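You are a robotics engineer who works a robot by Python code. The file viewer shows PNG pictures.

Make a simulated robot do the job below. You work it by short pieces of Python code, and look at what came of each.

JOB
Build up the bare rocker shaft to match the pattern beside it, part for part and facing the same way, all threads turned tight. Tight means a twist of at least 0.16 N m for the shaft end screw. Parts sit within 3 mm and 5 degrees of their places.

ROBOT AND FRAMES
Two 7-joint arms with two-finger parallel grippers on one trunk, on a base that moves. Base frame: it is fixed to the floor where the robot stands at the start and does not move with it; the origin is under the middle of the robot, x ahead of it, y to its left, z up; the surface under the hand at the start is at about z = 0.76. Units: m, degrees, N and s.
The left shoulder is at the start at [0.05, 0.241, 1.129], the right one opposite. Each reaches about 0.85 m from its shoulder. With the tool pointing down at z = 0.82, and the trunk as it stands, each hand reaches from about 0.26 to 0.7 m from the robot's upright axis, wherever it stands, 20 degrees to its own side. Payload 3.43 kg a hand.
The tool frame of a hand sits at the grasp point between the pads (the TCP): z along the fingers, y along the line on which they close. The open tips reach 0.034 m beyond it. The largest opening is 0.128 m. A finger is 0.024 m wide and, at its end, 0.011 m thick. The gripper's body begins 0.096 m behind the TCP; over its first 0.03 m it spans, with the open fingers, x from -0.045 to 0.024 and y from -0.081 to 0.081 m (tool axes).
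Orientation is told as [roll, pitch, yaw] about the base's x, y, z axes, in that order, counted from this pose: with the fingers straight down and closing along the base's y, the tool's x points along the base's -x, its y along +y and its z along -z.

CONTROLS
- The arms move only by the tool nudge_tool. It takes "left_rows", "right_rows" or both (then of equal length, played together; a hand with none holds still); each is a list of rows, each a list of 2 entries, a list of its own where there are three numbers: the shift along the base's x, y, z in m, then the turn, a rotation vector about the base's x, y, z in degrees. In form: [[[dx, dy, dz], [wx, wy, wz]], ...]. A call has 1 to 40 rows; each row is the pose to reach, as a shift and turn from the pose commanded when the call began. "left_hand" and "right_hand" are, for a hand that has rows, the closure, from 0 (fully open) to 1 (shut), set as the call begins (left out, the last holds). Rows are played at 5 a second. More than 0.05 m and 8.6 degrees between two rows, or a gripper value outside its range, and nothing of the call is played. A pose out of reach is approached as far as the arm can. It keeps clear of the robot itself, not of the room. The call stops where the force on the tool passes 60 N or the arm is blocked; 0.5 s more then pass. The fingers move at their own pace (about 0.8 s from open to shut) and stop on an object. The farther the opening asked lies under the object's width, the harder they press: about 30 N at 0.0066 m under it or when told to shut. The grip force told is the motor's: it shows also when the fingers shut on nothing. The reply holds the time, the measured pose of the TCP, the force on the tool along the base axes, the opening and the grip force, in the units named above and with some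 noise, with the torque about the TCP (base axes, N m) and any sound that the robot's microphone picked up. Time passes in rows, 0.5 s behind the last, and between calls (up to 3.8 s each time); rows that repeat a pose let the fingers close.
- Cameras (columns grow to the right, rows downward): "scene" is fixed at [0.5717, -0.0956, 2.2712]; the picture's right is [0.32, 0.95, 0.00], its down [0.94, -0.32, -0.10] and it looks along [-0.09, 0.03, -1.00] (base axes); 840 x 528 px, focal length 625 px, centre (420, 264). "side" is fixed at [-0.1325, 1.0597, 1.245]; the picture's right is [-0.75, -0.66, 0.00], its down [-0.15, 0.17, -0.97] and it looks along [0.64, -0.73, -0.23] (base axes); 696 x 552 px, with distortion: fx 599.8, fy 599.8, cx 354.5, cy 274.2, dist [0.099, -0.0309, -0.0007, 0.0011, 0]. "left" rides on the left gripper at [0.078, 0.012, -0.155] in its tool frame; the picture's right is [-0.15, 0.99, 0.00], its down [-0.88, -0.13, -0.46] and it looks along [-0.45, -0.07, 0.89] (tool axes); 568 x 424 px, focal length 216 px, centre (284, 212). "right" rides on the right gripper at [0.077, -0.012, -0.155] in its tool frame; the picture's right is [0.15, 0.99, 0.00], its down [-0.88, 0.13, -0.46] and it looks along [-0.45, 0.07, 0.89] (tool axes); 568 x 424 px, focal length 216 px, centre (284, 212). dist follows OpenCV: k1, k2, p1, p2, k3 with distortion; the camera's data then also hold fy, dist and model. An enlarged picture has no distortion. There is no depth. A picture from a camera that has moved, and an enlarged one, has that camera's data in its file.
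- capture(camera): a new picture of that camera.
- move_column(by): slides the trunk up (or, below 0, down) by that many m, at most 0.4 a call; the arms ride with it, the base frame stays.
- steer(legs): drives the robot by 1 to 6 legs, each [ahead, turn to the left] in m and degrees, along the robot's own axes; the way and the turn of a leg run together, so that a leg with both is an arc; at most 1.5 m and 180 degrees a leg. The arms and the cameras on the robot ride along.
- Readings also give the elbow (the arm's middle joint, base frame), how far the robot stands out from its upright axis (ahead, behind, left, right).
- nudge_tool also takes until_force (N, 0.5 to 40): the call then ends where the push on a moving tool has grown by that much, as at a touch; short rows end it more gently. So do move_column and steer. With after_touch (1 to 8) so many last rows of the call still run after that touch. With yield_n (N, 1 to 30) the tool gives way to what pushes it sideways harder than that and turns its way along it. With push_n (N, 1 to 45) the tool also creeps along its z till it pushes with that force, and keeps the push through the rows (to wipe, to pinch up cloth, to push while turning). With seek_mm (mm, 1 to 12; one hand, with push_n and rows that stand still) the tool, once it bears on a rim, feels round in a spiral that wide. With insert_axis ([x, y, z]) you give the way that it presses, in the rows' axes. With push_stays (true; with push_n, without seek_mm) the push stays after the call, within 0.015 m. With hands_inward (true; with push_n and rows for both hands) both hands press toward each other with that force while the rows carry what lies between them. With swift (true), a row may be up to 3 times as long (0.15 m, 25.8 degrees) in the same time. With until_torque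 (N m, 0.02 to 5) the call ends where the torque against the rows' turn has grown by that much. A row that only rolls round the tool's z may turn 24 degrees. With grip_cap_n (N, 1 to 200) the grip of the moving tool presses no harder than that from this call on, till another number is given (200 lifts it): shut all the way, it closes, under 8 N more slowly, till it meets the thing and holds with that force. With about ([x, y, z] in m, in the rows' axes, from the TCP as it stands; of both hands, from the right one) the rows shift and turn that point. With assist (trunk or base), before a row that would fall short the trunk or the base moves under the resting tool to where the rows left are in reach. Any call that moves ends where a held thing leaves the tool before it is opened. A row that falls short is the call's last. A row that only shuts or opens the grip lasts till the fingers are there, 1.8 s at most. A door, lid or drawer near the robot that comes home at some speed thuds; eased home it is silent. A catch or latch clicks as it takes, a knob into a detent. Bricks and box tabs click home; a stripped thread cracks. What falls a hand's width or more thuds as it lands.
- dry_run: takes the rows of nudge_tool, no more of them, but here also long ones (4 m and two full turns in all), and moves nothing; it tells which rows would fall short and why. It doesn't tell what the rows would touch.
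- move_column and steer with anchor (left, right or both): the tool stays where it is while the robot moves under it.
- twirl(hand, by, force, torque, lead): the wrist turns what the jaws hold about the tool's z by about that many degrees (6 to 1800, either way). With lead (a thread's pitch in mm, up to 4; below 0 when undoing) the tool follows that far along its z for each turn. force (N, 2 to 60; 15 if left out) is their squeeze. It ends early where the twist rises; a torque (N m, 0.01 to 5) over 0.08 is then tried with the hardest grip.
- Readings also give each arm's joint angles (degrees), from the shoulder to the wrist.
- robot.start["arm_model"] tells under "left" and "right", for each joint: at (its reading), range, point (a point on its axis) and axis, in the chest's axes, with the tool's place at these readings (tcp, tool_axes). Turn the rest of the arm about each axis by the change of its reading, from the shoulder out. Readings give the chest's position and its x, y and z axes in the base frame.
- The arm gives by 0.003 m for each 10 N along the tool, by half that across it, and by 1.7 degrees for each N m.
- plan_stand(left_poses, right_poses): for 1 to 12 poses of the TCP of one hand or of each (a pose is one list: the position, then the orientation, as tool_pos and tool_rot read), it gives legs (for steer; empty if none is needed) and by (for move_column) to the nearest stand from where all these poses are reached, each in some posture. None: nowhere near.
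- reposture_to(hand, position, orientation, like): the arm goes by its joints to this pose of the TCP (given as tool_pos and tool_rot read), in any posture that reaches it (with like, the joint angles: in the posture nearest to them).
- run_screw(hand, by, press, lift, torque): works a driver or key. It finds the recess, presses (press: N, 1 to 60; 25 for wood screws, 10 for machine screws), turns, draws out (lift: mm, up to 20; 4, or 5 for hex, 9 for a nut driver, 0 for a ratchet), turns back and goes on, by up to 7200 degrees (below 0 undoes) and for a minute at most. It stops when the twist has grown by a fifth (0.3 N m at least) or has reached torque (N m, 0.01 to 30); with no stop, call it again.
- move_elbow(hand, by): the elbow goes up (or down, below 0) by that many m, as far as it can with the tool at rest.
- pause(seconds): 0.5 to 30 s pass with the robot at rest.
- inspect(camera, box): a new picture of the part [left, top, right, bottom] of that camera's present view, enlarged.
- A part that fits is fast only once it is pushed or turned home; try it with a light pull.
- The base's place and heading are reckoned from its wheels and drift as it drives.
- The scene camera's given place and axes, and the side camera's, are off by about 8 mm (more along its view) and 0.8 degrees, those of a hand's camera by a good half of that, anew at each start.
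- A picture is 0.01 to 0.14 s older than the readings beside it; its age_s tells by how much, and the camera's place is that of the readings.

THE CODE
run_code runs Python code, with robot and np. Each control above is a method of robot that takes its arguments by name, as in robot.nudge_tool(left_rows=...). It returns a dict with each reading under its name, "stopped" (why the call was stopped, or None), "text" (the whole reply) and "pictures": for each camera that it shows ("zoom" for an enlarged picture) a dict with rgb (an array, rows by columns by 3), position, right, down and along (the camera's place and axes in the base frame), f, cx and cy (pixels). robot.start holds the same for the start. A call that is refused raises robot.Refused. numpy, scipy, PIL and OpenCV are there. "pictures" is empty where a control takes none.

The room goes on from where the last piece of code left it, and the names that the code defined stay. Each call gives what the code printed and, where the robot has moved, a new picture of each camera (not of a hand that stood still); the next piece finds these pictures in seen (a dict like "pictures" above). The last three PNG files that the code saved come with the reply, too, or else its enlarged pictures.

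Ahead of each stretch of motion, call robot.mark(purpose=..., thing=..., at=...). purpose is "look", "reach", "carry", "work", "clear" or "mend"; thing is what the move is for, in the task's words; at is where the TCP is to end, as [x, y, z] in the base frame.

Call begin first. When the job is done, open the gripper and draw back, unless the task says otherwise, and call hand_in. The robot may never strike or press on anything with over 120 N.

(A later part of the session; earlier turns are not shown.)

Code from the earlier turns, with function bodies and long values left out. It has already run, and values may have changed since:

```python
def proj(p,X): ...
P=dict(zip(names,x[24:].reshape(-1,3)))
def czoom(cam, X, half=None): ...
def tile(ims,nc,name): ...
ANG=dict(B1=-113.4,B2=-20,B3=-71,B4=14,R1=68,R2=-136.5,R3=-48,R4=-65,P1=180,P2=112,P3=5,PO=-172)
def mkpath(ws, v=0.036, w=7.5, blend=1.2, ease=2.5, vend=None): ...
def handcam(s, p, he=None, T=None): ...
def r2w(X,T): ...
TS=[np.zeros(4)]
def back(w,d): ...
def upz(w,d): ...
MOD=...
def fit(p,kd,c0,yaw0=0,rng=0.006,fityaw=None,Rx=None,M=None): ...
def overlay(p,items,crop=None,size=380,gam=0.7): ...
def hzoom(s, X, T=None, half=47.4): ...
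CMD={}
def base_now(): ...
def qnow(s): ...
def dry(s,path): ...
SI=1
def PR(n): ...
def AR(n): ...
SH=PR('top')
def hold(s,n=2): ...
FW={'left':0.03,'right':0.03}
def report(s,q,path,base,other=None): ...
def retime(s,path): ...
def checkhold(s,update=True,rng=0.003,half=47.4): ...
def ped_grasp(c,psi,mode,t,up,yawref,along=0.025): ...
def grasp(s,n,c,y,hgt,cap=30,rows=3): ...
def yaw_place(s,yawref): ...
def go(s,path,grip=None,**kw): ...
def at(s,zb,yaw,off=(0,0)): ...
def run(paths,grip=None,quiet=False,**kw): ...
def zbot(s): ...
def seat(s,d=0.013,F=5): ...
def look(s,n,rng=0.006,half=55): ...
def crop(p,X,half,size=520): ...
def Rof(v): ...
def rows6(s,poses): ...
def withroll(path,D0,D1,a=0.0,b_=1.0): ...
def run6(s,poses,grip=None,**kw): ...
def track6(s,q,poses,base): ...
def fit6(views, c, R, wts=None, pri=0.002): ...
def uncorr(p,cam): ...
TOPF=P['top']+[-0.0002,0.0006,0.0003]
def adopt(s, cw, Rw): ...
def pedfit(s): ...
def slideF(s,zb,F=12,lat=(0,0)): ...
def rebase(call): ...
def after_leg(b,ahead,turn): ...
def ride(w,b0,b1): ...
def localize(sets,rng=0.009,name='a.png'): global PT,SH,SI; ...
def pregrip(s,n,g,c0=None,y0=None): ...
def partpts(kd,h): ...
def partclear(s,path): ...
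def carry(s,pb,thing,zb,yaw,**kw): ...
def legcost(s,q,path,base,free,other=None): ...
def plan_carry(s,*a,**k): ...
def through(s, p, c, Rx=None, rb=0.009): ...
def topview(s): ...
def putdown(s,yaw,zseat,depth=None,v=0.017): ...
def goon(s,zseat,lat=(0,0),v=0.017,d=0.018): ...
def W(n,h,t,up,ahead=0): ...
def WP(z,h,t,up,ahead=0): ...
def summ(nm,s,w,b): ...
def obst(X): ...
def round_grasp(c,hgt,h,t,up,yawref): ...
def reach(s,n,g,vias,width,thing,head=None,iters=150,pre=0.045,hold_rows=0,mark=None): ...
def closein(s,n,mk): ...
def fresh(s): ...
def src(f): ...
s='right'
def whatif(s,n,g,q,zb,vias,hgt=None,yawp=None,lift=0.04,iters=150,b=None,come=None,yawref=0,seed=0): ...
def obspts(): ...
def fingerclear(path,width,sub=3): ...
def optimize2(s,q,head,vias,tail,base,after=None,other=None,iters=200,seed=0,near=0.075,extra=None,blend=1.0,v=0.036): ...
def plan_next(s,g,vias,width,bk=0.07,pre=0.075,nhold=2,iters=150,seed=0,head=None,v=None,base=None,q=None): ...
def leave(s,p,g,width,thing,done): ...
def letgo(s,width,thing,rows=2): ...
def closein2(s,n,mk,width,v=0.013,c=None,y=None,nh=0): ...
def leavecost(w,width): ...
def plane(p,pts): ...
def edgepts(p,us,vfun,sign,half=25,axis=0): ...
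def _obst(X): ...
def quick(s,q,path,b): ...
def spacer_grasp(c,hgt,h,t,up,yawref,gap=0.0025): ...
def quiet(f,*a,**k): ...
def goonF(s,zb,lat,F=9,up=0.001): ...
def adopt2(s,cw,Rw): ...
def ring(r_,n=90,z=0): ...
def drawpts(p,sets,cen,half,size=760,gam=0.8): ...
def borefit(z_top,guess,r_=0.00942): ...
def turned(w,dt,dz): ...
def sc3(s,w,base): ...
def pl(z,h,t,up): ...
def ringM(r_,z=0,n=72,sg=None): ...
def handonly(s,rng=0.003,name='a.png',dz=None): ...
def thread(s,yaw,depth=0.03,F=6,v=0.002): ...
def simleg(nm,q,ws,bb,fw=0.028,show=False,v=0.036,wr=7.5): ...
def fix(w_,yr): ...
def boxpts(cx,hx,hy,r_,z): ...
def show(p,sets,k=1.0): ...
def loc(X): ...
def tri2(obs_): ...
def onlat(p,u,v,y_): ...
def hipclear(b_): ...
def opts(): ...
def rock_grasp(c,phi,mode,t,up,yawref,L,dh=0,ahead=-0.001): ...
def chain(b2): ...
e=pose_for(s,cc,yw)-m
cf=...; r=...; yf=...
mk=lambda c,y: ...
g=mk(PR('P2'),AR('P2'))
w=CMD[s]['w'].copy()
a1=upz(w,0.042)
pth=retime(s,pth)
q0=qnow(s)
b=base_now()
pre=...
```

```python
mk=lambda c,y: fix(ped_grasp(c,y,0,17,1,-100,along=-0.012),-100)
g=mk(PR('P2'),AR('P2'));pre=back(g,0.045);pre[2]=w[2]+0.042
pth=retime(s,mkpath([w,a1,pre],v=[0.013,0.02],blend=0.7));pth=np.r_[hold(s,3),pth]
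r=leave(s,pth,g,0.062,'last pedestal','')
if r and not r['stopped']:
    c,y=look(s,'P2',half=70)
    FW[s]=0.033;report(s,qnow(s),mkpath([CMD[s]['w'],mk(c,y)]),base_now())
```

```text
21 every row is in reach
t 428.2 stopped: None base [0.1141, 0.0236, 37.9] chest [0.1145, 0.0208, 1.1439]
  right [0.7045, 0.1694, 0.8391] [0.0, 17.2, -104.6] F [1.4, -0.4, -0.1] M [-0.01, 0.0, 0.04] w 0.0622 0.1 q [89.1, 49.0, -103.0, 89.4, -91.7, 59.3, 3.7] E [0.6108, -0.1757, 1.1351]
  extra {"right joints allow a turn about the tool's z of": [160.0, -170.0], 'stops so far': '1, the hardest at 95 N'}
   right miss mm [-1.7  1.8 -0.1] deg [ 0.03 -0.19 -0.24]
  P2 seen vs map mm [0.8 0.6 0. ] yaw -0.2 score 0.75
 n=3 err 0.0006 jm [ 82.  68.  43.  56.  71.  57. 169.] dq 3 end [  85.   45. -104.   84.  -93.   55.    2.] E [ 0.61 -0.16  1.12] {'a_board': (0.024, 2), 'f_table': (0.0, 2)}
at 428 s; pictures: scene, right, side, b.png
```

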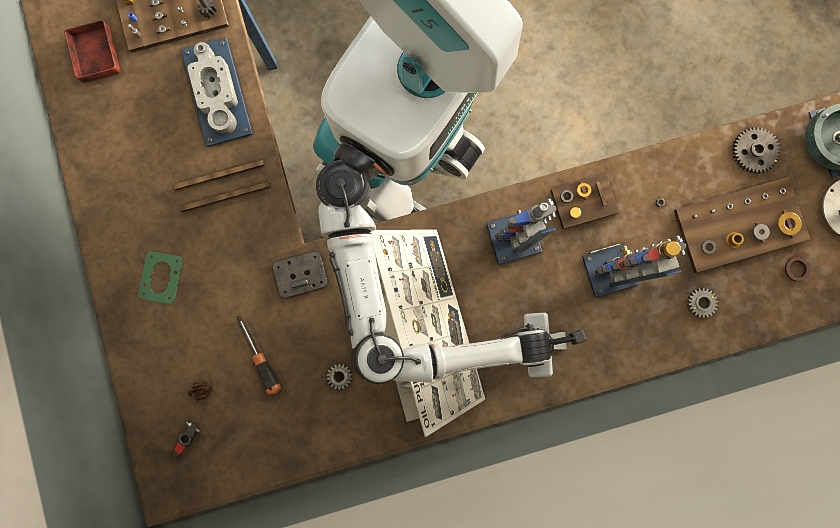

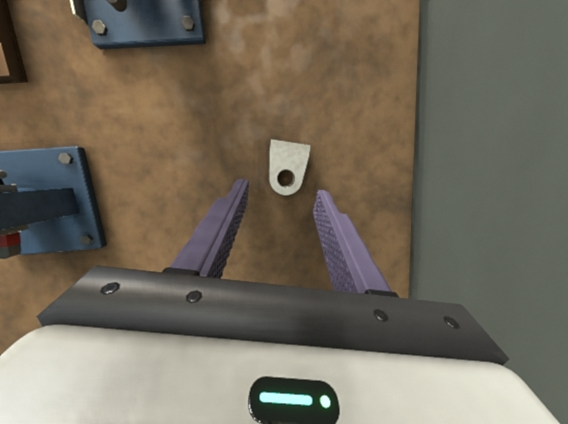

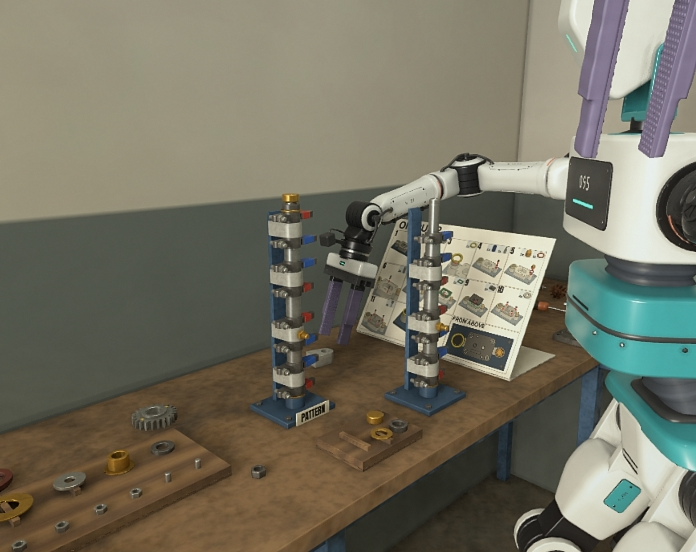

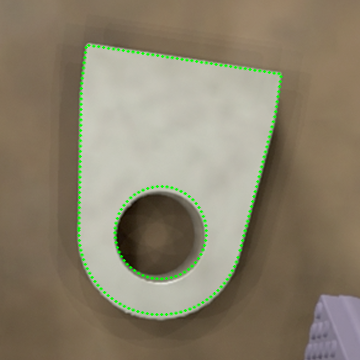

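```python
res=closein2(s,'P2',mk,0.050,c=c,y=y,v=0.011)
if res: c,y=res
```

```text
n=8 err 0.0001 jm [ 81.  68.  43.  55.  72.  56. 169.] dq 1 end [  85.   45. -104.   84.  -92.   55.    2.] E [ 0.61 -0.16  1.12] {'a_board': (0.024, 6), 'f_table': (0.0, 6)}
8 rows
t 429.9 stopped: None base [0.1141, 0.0236, 37.9] chest [0.1126, 0.0192, 1.1451]
  right [0.712, 0.1826, 0.7978] [0.0, 17.2, -104.6] F [-0.1, 0.2, -1.0] M [0.03, -0.01, -0.01] w 0.0504 0.0 q [85.0, 45.0, -104.8, 83.4, -92.4, 54.4, 2.3] E [0.6145, -0.1562, 1.1224]
  extra {"right joints allow a turn about the tool's z of": [170.0, -170.0], 'stops so far': '1, the hardest at 95 N'}
   right miss mm [-1.4  1.5 -0.1] deg [-0.02 -0.1   0.14]
 seen vs planned mm [-0.9 -0.5  0. ] yaw 0.2 score 0.76  hand off (along, closing, up) [-0.9  0.5  0. ] [ 0.1 -0. ]
at 430 s; pictures: scene, right, side, a.png
```

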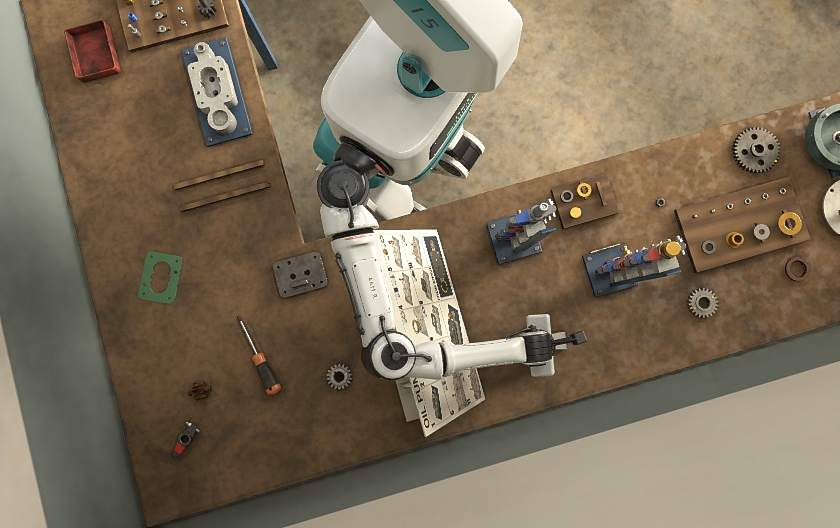

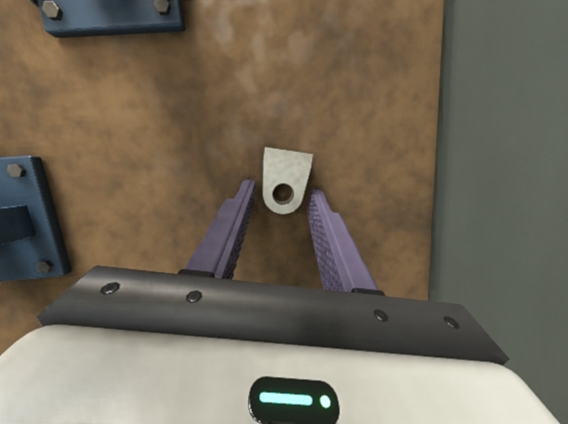

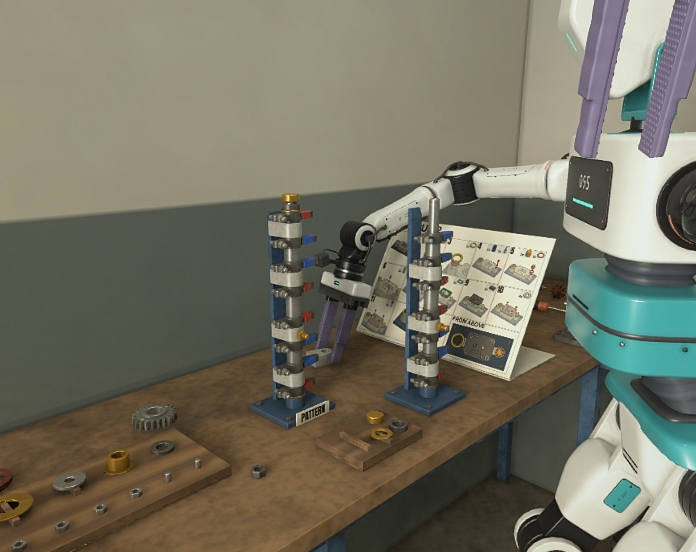

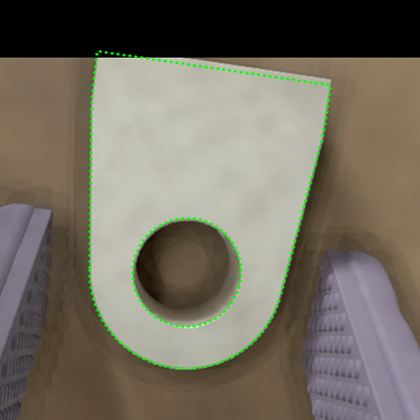

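```python
grasp(s,'P2',c,y,0.024,cap=200)
yaw=yaw_place(s,-182);print(yaw)
pb,bot=plan_carry(s,yaw,1.071,[(0.645,0.135,1.03,-132,-17),(0.52,0.125,1.19,-170,-17)],iters=0)
print(partclear(s,pb));print(np.round(pb,3),bot)
sl=mkpath([at(s,1.14,yaw),bot]);print([(w_,(fingerclear(sl,w_,2).min(0)*1000).round(1)) for w_ in (0.035,0.044)])
print(dry(s,np.r_[pb,sl]))
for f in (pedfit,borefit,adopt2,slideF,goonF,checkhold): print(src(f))
```

```text
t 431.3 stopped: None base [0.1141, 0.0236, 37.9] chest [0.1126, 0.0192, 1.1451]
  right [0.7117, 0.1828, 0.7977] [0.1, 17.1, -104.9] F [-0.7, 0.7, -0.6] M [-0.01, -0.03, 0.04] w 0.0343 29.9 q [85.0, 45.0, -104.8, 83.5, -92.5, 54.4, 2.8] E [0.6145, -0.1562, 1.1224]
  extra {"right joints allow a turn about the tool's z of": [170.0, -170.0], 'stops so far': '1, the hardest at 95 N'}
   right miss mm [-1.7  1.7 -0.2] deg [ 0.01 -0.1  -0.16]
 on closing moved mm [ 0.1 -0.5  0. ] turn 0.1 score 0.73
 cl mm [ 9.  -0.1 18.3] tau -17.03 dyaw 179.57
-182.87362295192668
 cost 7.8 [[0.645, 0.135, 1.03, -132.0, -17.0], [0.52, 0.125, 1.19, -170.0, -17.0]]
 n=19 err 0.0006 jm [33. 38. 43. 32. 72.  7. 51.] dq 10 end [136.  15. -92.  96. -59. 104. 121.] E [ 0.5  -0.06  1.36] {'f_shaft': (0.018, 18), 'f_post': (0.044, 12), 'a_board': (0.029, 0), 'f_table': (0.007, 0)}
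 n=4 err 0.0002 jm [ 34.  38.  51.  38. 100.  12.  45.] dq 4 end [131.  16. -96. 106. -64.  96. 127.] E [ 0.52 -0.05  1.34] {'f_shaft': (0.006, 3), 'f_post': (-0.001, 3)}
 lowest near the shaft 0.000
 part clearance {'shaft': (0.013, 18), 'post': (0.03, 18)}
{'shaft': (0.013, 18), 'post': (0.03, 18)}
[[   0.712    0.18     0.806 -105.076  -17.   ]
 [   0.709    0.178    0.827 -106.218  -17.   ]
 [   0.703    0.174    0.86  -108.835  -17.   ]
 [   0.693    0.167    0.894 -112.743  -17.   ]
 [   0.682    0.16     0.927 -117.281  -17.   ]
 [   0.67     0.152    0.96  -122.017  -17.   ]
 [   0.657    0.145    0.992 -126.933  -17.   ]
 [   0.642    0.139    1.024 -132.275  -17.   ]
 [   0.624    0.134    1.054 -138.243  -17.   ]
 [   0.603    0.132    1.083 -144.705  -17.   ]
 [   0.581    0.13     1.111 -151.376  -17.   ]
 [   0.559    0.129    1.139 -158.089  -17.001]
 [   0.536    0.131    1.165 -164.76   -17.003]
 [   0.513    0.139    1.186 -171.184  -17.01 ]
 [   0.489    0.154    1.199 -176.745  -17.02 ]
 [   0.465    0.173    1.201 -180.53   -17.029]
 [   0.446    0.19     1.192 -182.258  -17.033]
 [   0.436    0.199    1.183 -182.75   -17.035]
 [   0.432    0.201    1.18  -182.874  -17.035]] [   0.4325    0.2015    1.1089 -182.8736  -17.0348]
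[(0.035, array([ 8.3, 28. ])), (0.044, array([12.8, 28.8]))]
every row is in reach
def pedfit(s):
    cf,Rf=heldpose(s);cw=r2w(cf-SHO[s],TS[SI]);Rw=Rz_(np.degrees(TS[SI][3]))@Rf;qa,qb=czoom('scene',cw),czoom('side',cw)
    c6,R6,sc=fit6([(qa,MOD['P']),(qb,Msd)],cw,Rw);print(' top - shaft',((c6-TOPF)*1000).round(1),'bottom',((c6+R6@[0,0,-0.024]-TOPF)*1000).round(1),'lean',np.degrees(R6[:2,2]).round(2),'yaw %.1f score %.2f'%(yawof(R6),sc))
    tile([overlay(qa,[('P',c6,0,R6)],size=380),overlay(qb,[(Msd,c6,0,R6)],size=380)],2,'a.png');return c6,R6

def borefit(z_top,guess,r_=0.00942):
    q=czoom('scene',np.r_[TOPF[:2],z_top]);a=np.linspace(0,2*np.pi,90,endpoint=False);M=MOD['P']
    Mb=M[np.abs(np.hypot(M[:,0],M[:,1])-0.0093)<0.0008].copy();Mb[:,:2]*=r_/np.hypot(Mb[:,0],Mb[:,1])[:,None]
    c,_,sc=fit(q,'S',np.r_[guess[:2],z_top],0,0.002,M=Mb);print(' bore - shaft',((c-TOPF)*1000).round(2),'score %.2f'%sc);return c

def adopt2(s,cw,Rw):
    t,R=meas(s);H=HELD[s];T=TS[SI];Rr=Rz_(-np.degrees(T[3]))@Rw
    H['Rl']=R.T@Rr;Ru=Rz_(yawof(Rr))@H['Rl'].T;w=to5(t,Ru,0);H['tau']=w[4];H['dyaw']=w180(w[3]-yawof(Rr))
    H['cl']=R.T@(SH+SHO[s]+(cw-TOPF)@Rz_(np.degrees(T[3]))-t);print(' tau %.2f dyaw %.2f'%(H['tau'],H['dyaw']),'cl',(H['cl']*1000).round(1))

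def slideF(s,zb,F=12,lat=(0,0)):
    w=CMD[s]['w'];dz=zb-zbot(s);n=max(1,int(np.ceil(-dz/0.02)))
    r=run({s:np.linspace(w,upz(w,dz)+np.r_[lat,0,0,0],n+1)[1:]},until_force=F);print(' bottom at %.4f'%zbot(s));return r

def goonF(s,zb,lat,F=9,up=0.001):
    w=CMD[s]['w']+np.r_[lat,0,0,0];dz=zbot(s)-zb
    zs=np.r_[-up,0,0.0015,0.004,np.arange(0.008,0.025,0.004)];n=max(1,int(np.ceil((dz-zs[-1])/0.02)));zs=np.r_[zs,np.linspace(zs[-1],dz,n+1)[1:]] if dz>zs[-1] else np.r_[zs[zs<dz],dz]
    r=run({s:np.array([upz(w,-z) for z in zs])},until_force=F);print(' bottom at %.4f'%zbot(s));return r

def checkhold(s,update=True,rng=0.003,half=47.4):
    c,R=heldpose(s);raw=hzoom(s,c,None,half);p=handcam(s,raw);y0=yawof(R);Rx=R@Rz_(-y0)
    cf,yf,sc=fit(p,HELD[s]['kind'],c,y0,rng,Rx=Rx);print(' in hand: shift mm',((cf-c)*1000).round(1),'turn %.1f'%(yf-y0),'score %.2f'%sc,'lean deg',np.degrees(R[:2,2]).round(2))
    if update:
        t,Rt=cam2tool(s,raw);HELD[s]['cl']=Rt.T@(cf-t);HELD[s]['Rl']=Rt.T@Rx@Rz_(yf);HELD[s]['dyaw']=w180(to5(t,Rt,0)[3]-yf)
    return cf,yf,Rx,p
at 431 s; pictures: scene, right, side, a.png
```

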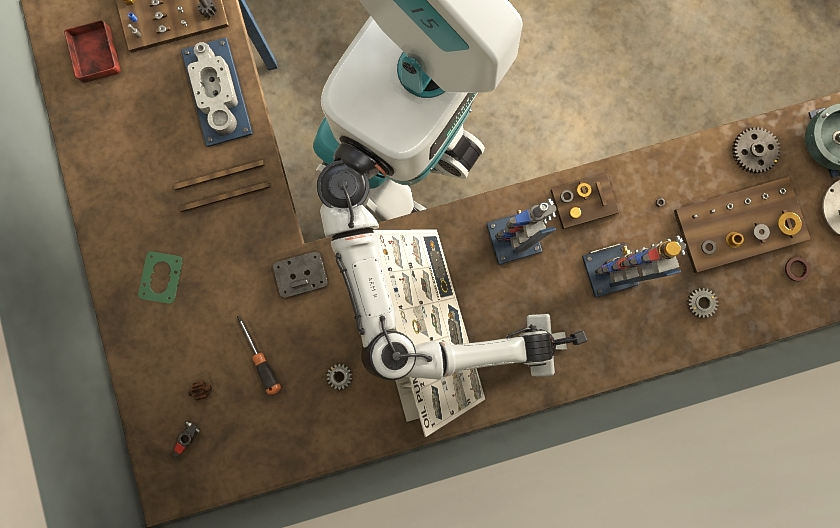

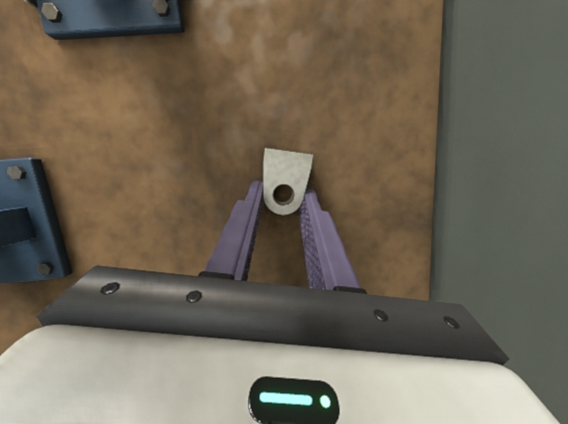

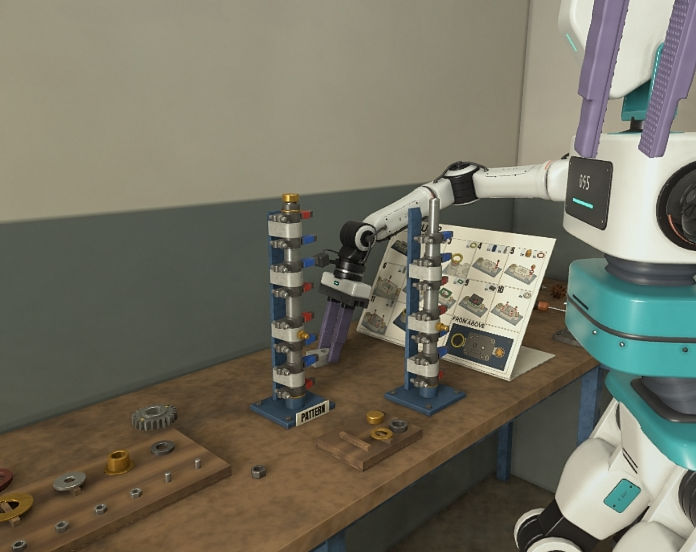

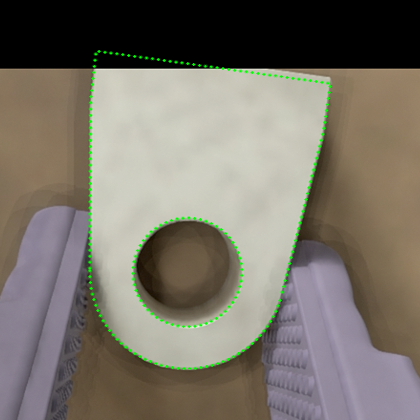

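```python
r=carry(s,pb,'last pedestal',1.071,yaw)
if r and not r['stopped']:
    o,d=handonly(s,rng=0.005,name='b.png');c6,R6=pedfit(s);borefit(c6[2],c6)
```

```text
part clearance {'shaft': (0.013, 18), 'post': (0.03, 18)}
every row is in reach
t 435.6 stopped: None base [0.1141, 0.0236, 37.9] chest [0.1153, 0.0212, 1.1421]
  right [0.4321, 0.2015, 1.1787] [-0.1, 16.9, 176.9] F [-0.2, 0.8, -1.8] M [0.02, 0.04, 0.01] w 0.0343 30.0 q [143.1, 14.5, -99.1, 96.4, -53.5, 98.9, 117.9] E [0.4863, -0.0708, 1.3854]
  extra {"right joints allow a turn about the tool's z of": [70.0, -300.0], 'stops so far': '1, the hardest at 95 N'}
   right miss mm [-1.4  0.6  0.3] deg [ 0.1   0.17 -0.17]
 part - shaft mm [-0.74 -1.69 36.35] offset [ 0.51  1.24 -1.  ] yaw -3.1 scores 0.56 0.55 n 77 miss [-1.4  0.6  0.3]
 top - shaft [ 0.5  0.5 35.3] bottom [ 0.1  0.6 11.3] lean [ 0.8  -0.36] yaw -2.8 score 0.68
 bore - shaft [-0.06  0.49 35.28] score 0.77
at 436 s; pictures: scene, right, side, b.png, a.png
```

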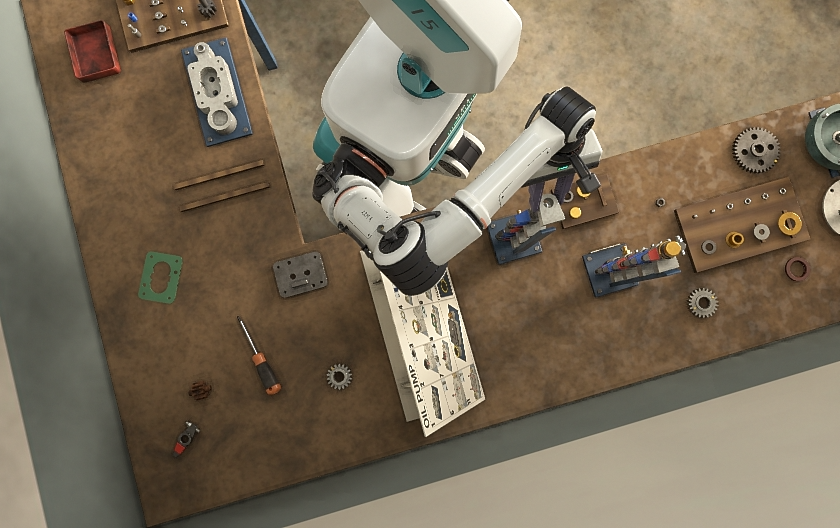

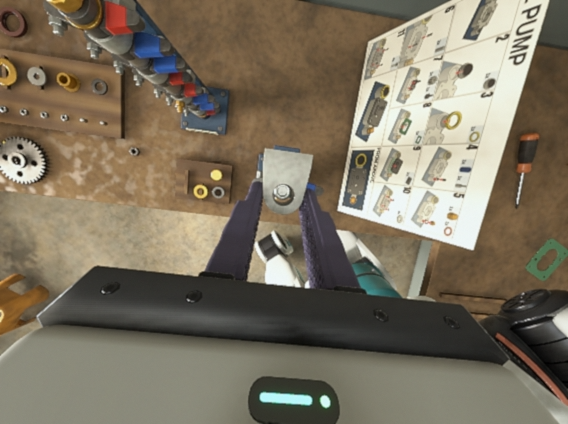

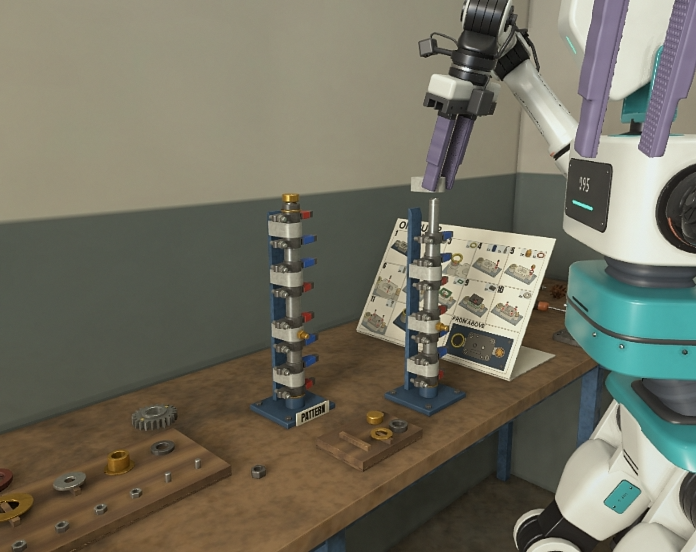

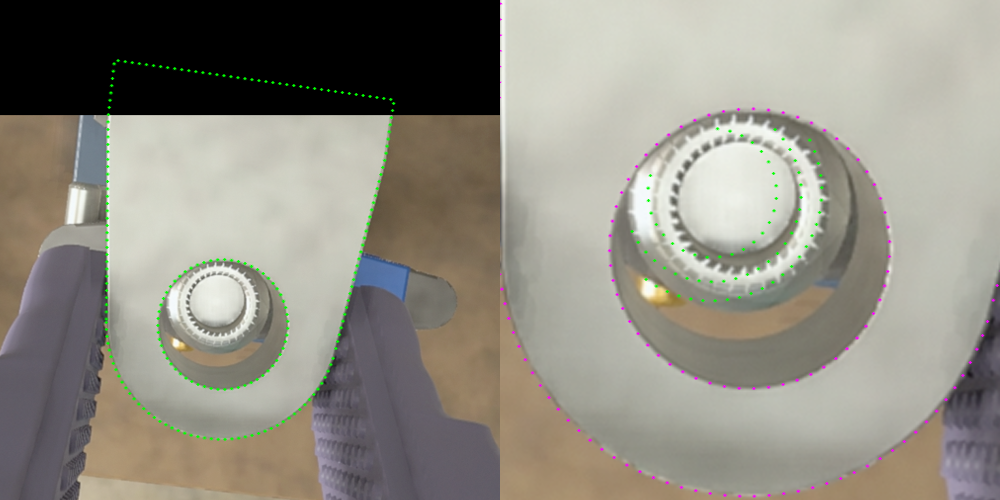

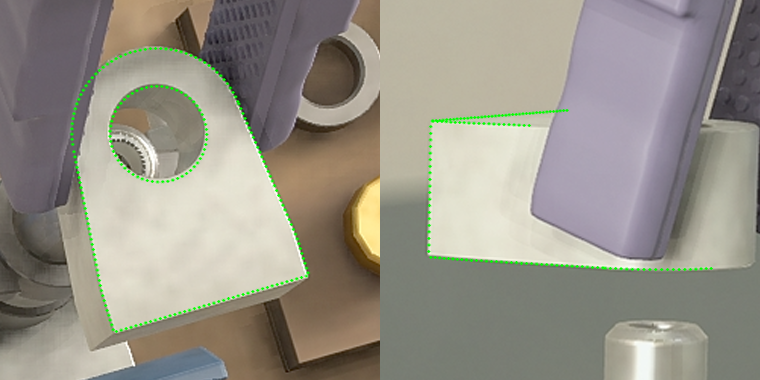

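```python
w0=CMD[s]['w'].copy();w1=w0+np.r_[0.0001,-0.0003,-0.010,0,0]
r=run({s:np.array([w0+(w1-w0)*u for u in (0.3,0.65,0.9,1.0)])},until_force=4.5)
c6,R6=pedfit(s);borefit(c6[2],c6)
cf,yf,Rx,p_=checkhold(s,True,half=55)
p2=handcam(s,hzoom(s,SH));g0=cf-(c6-TOPF);M=through(s,p2,g0);c2,_,sc=fit(p2,'top',g0,0,0.001,M=M);print('hand: part-shaft',((cf-c2)*1000).round(2),sc)
tile([overlay(p2,[(M,c2,0)],size=500)],1,'b.png')
```

```text
t 436.7 stopped: None base [0.1141, 0.0236, 37.9] chest [0.1152, 0.0212, 1.1421]
  right [0.4312, 0.2027, 1.1681] [-0.1, 16.9, 176.9] F [-0.2, 0.5, -1.7] M [0.03, 0.05, -0.04] w 0.0343 29.9 q [142.5, 14.5, -99.5, 98.0, -54.1, 97.6, 118.9] E [0.4869, -0.0655, 1.3828]
  extra {"right joints allow a turn about the tool's z of": [70.0, -300.0], 'stops so far': '1, the hardest at 95 N'}
   right miss mm [-2.2  1.1 -1. ] deg [ 0.13  0.17 -0.31]
 top - shaft [ 0.2  0.9 25.4] bottom [-0.1  1.1  1.4] lean [ 0.72 -0.29] yaw -2.8 score 0.65
 bore - shaft [-0.38  0.93 25.45] score 0.72
 in hand: shift mm [-0.1  0.   0. ] turn 0.2 score 0.57 lean deg [ 0.16 -0.22]
hand: part-shaft [-0.18  0.84 25.45] 0.5804721866347385
at 437 s; pictures: scene, right, side, a.png, b.png
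```

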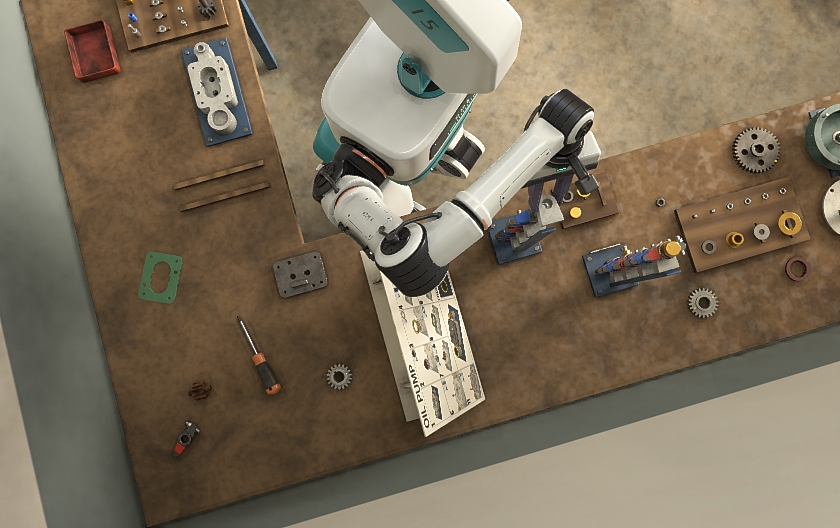

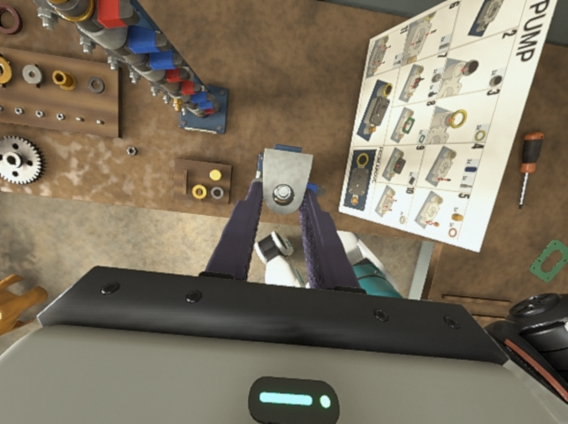

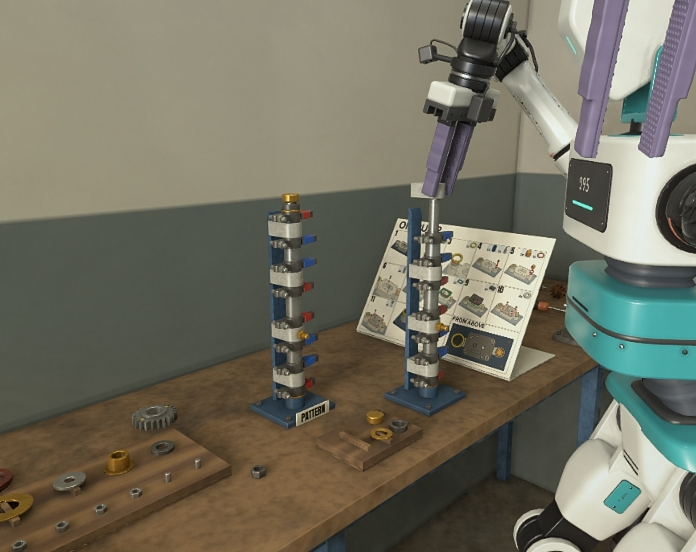

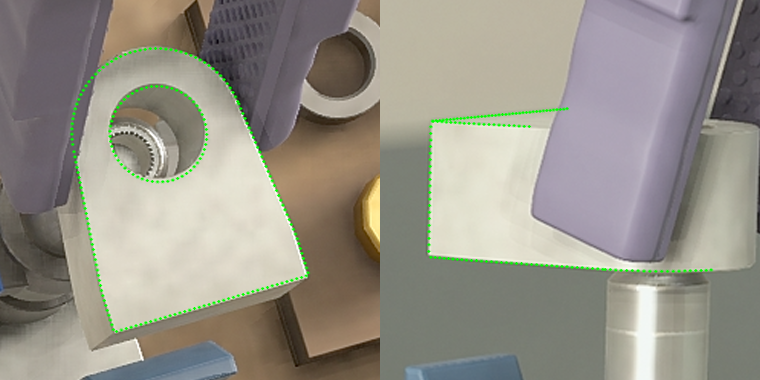

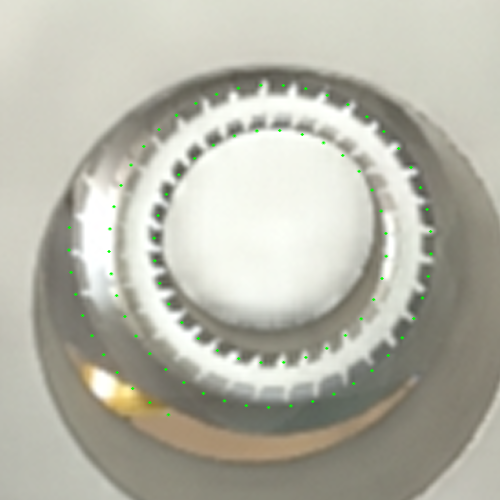

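```python
w=CMD[s]['w'].copy();w1=w+np.r_[0.0004,-0.0011,0,0,0]
zs=np.r_[0.0004,0.0014,0.0028,0.0042,0.0056,0.007,0.0084,0.0094,0.0102,0.011,0.0118,0.0126,0.0135,0.015,0.017]
r=run({s:np.array([upz(w1,-z) for z in zs])},until_force=4.5)
c6,R6=pedfit(s);borefit(c6[2],c6)
```

```text
t 440.1 stopped: stopped in row 14 (right hand): the force on the tool changed by as much as was asked; the commanded pose now lies on the row's line, as far along as the tool got base [0.1141, 0.0235, 37.9] chest [0.1151, 0.0211, 1.1421]
  right [0.4327, 0.2018, 1.1565] [-0.1, 16.9, 177.0] F [-0.5, -1.0, -0.4] M [0.02, 0.03, -0.02] w 0.0343 30.4 q [141.8, 14.9, -100.0, 99.8, -54.8, 96.2, 119.9] E [0.4895, -0.0677, 1.3786]
  extra {"right joints allow a turn about the tool's z of": [70.0, -300.0], 'stops so far': '1, the hardest at 95 N'}
   right miss mm [-2.1  2.8  4.5] deg [ 0.15  0.21 -0.24]
 top - shaft [ 0.9 -0.  13.6] bottom [  0.7   0.  -10.4] lean [ 0.56 -0.12] yaw -2.8 score 0.70
 bore - shaft [ 0.2  -0.01 13.61] score 0.68
at 440 s; pictures: scene, right, side, a.png
```

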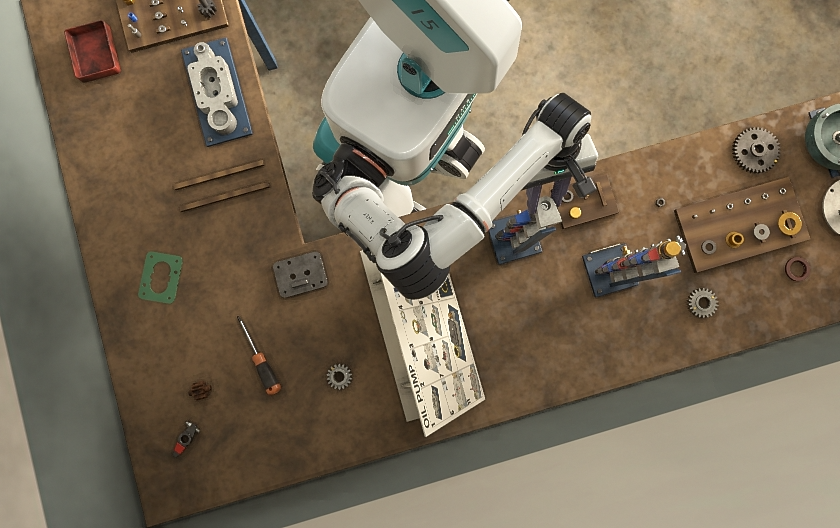

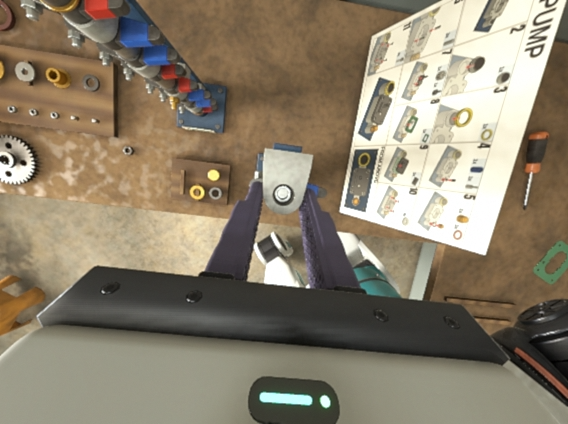

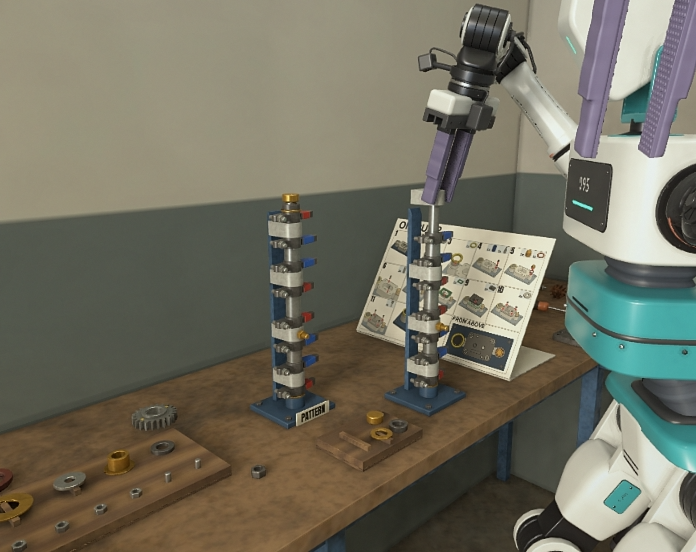

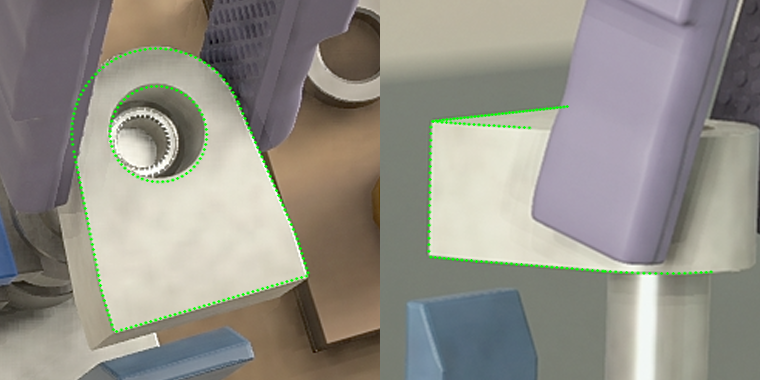

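```python
cf,yf,Rx,p_=checkhold(s,True,half=55)
outs=[]
for i in range(3):
    p2=handcam(s,hzoom(s,cf,None,47.4));g0=cf-np.r_[0.0002,0,0.0136]
    M=MOD['P'];Mb=M[np.abs(np.hypot(M[:,0],M[:,1])-0.0093)<0.0008].copy();Mb[:,:2]*=0.00942/np.hypot(Mb[:,0],Mb[:,1])[:,None]
    cb,_,scb=fit(p2,'S',cf,0,0.001,M=Mb)
    Mt=through(s,p2,g0);c2,_,sc=fit(p2,'top',g0,0,0.0008,M=Mt);print('hand: bore-shaft',((cb-c2)*1000).round(2),'part-shaft',((cf-c2)*1000).round(2),round(sc,2),round(scb,2))
q=czoom('scene',np.r_[TOPF[:2],TOPF[2]+0.0136]);cb_s=borefit(TOPF[2]+0.0136,c6)
ct,_,sc=fit(q,'top',TOPF,0,0.001);print('scene shaft fit - TOPF',((ct-TOPF)*1000).round(2),sc)
tile([overlay(p2,[(Mt,c2,0),(Mb,cb,0)],crop=(*proj(p2,cf),p2['f']/np.linalg.norm(cf-p2['position'])*0.012),size=600),overlay(q,[('top',TOPF,0),(Mb,cb_s,0)],crop=(*proj(q,cb_s),q['f']/np.linalg.norm(cb_s-q['position'])*0.013),size=600)],2,'b.png')
print(r['text'])
```

```text
in hand: shift mm [ 0.1  0.  -0. ] turn -0.1 score 0.57 lean deg [ 0.21 -0.24]
hand: bore-shaft [ 0.61 -0.07 13.6 ] part-shaft [ 0.64 -0.01 13.6 ] 0.7 0.83
hand: bore-shaft [ 0.61 -0.06 13.6 ] part-shaft [ 0.64 -0.01 13.6 ] 0.7 0.83
hand: bore-shaft [ 0.6  -0.07 13.6 ] part-shaft [ 0.63 -0.01 13.6 ] 0.7 0.83
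 bore - shaft [ 0.2  -0.01 13.6 ] score 0.68
scene shaft fit - TOPF [-0.15 -0.04  0.  ] 0.3805894455397811
time_s: 440.1
left_tool_pos: [0.0348, 0.5511, 1.2542]
left_tool_rot: [-0.2, 15.0, 129.8]
left_contact_force: [0.9, 0.2, 0.2]
left_moment: [-0.01, 0.0, -0.01]
left_grip_width: 0.0385
left_gripper_force: 0.1
left_joint angles: [19.2, 134.1, -3.2, 80.2, -33.1, 114.5, -91.7]
left_elbow: [-0.1729, 0.3861, 1.3535]
right_tool_pos: [0.4327, 0.2018, 1.1565]
right_tool_rot: [-0.1, 16.9, 177.0]
right_contact_force: [-0.5, -1.0, -0.4]
right_moment: [0.02, 0.03, -0.02]
right_grip_width: 0.0343
right_gripper_force: 30.4
right_joint angles: [141.8, 14.9, -100.0, 99.8, -54.8, 96.2, 119.9]
right_elbow: [0.4895, -0.0677, 1.3786]
right joints allow a turn about the tool's z of: [70.0, -300.0]
trunk travel left (down, up): [-0.313, 0.088]
robot x, y, heading: [0.1141, 0.0235, 37.9]
stands out: [0.409, 0.28, 0.571, 0.356]
chest position: [0.1151, 0.0211, 1.1421]
chest axes: [[0.7868, 0.6172, 0.0], [-0.6172, 0.7868, 0.0], [0.0, 0.0, 1.0]]
stops so far: 1, the hardest at 95 N
stopped in row 14 (right hand): the force on the tool changed by as much as was asked; the commanded pose now lies on the row's line, as far along as the tool got
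at 440 s; pictures: b.png
```

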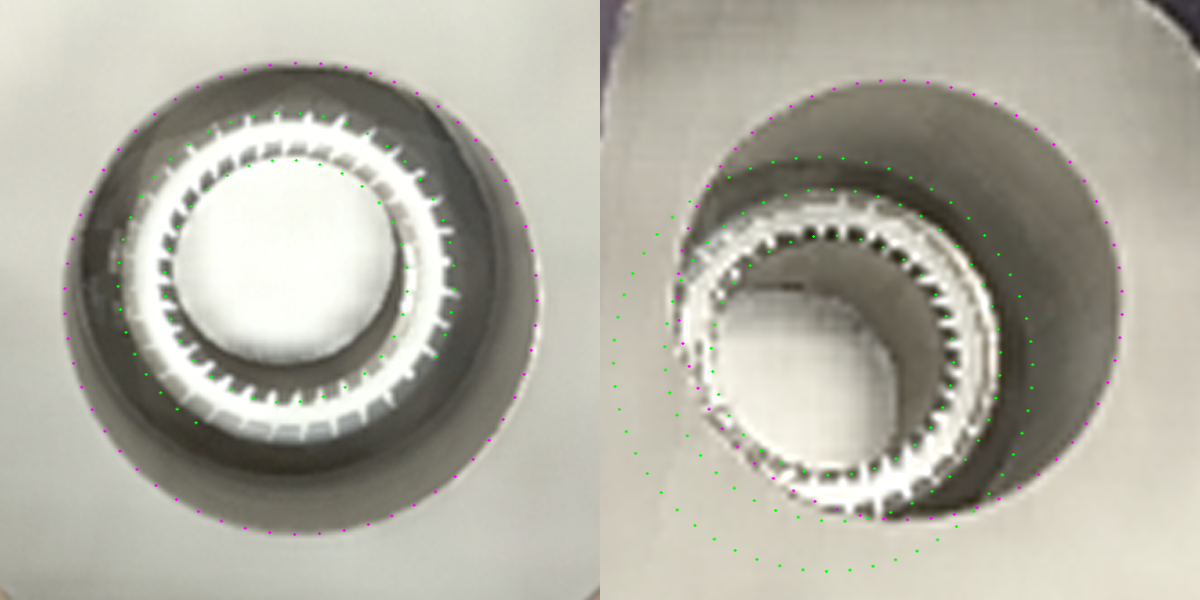

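```python
w=CMD[s]['w'].copy();w1=w+np.r_[-0.0006,-0.0001,0,0,0]
zs=np.r_[-0.0003,0.0,0.0006,0.0012,0.0018,0.0025,0.0035,0.005,0.007,0.009,0.011,0.014,0.017]
r=run({s:np.array([upz(w1,-z) for z in zs])},until_force=4.5)
c6,R6=pedfit(s);borefit(c6[2],c6)
```

```text
t 443.0 stopped: None base [0.1141, 0.0236, 37.9] chest [0.1154, 0.0211, 1.1421]
  right [0.4323, 0.2031, 1.1398] [-0.1, 17.1, 176.9] F [3.1, -0.5, 0.1] M [-0.04, -0.06, -0.05] w 0.0343 30.4 q [140.8, 14.9, -100.7, 102.4, -56.0, 94.1, 121.7] E [0.4925, -0.0672, 1.38]
  extra {"right joints allow a turn about the tool's z of": [70.0, -300.0], 'stops so far': '1, the hardest at 95 N'}
   right miss mm [-1.   1.7  0.6] deg [ 0.03 -0.07 -0.21]
 top - shaft [ 0.2 -0.1 -3. ] bottom [  0.   -0.1 -27. ] lean [ 0.41 -0.08] yaw -2.8 score 0.69
 bore - shaft [-0.3  -0.13 -3.03] score 0.83
at 443 s; pictures: scene, right, side, a.png
```

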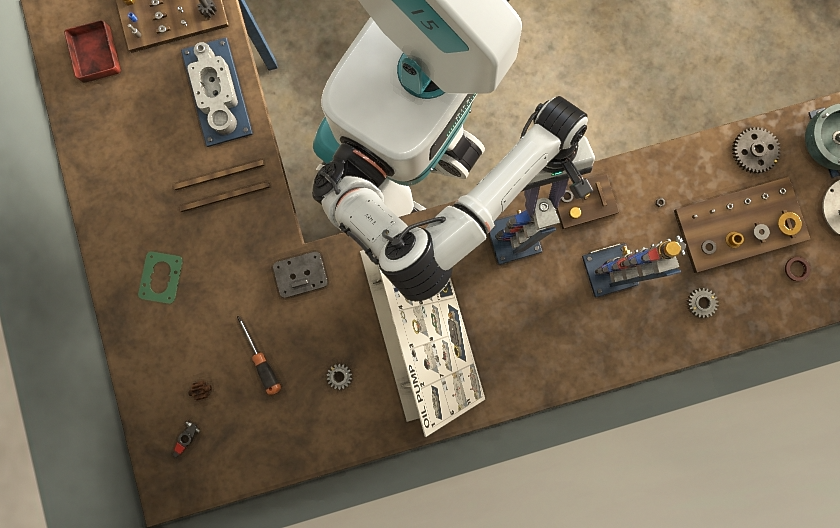

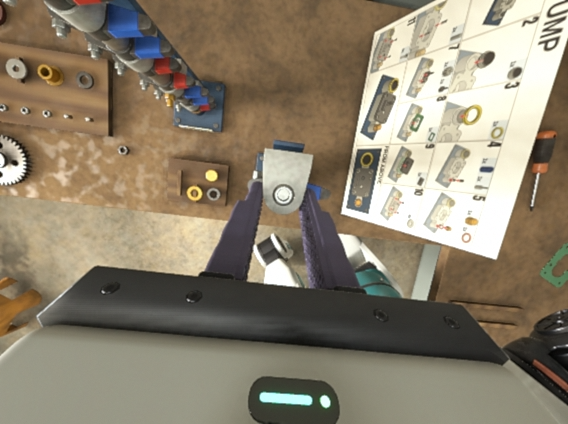

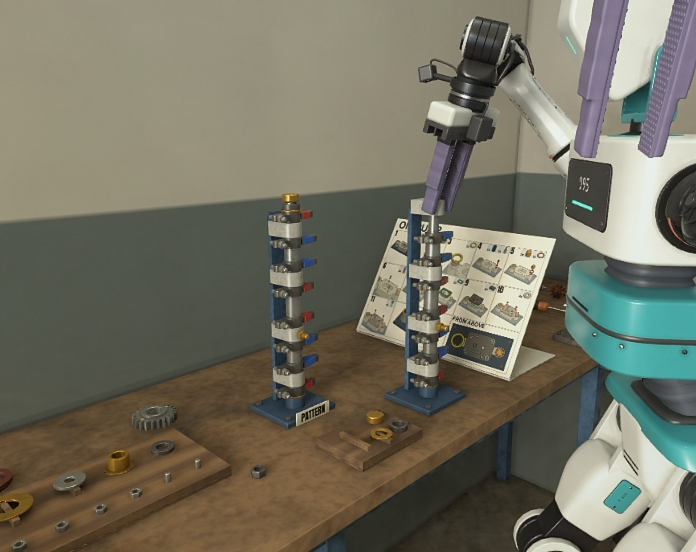

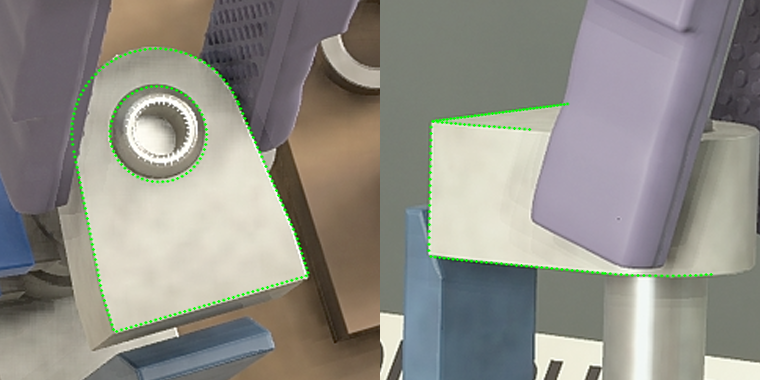

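```python
zb=zbot(s);print(zb)
r=slideF(s,zb-0.027,F=9,lat=(0.0003,0))
if not r['stopped']:
    r=seat(s,0.010,F=4.5)
c6,R6=pedfit(s);print(c6[2])
```

```text
1.1018570042460434
t 444.5 stopped: None base [0.1141, 0.0236, 37.9] chest [0.1152, 0.0212, 1.1421]
  right [0.4327, 0.2003, 1.1133] [0.0, 16.9, 177.0] F [-0.6, 0.1, -0.9] M [0.03, -0.01, 0.01] w 0.0343 29.8 q [138.9, 15.1, -102.1, 105.8, -57.9, 90.9, 123.9] E [0.4984, -0.0614, 1.3682]
  extra {"right joints allow a turn about the tool's z of": [70.0, -300.0], 'stops so far': '1, the hardest at 95 N'}
   right miss mm [-2.1  1.1  0.5] deg [ 0.07  0.15 -0.12]
 bottom at 1.0747
t 445.9 stopped: stopped in row 5 (right hand): the force on the tool changed by as much as was asked; the commanded pose now lies on the row's line, as far along as the tool got base [0.1141, 0.0235, 37.9] chest [0.1151, 0.0211, 1.1421]
  right [0.4323, 0.202, 1.1088] [-0.1, 17.0, 176.9] F [-0.1, 0.3, 0.9] M [-0.01, -0.02, 0.0] w 0.0343 30.1 q [138.6, 15.0, -102.4, 106.3, -58.3, 90.4, 124.4] E [0.5014, -0.0603, 1.3666]
  extra {"right joints allow a turn about the tool's z of": [70.0, -300.0], 'stops so far': '1, the hardest at 95 N'}
   right miss mm [-1.   1.6  6.5] deg [ 0.01  0.01 -0.24]
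 bottom at 1.0708 yaw -2.8
 top - shaft [  0.5  -0.1 -34.3] bottom [  0.2  -0.1 -58.3] lean [ 0.63 -0.02] yaw -3.0 score 0.64
1.0942298626164801
at 446 s; pictures: scene, right, side, a.png
```

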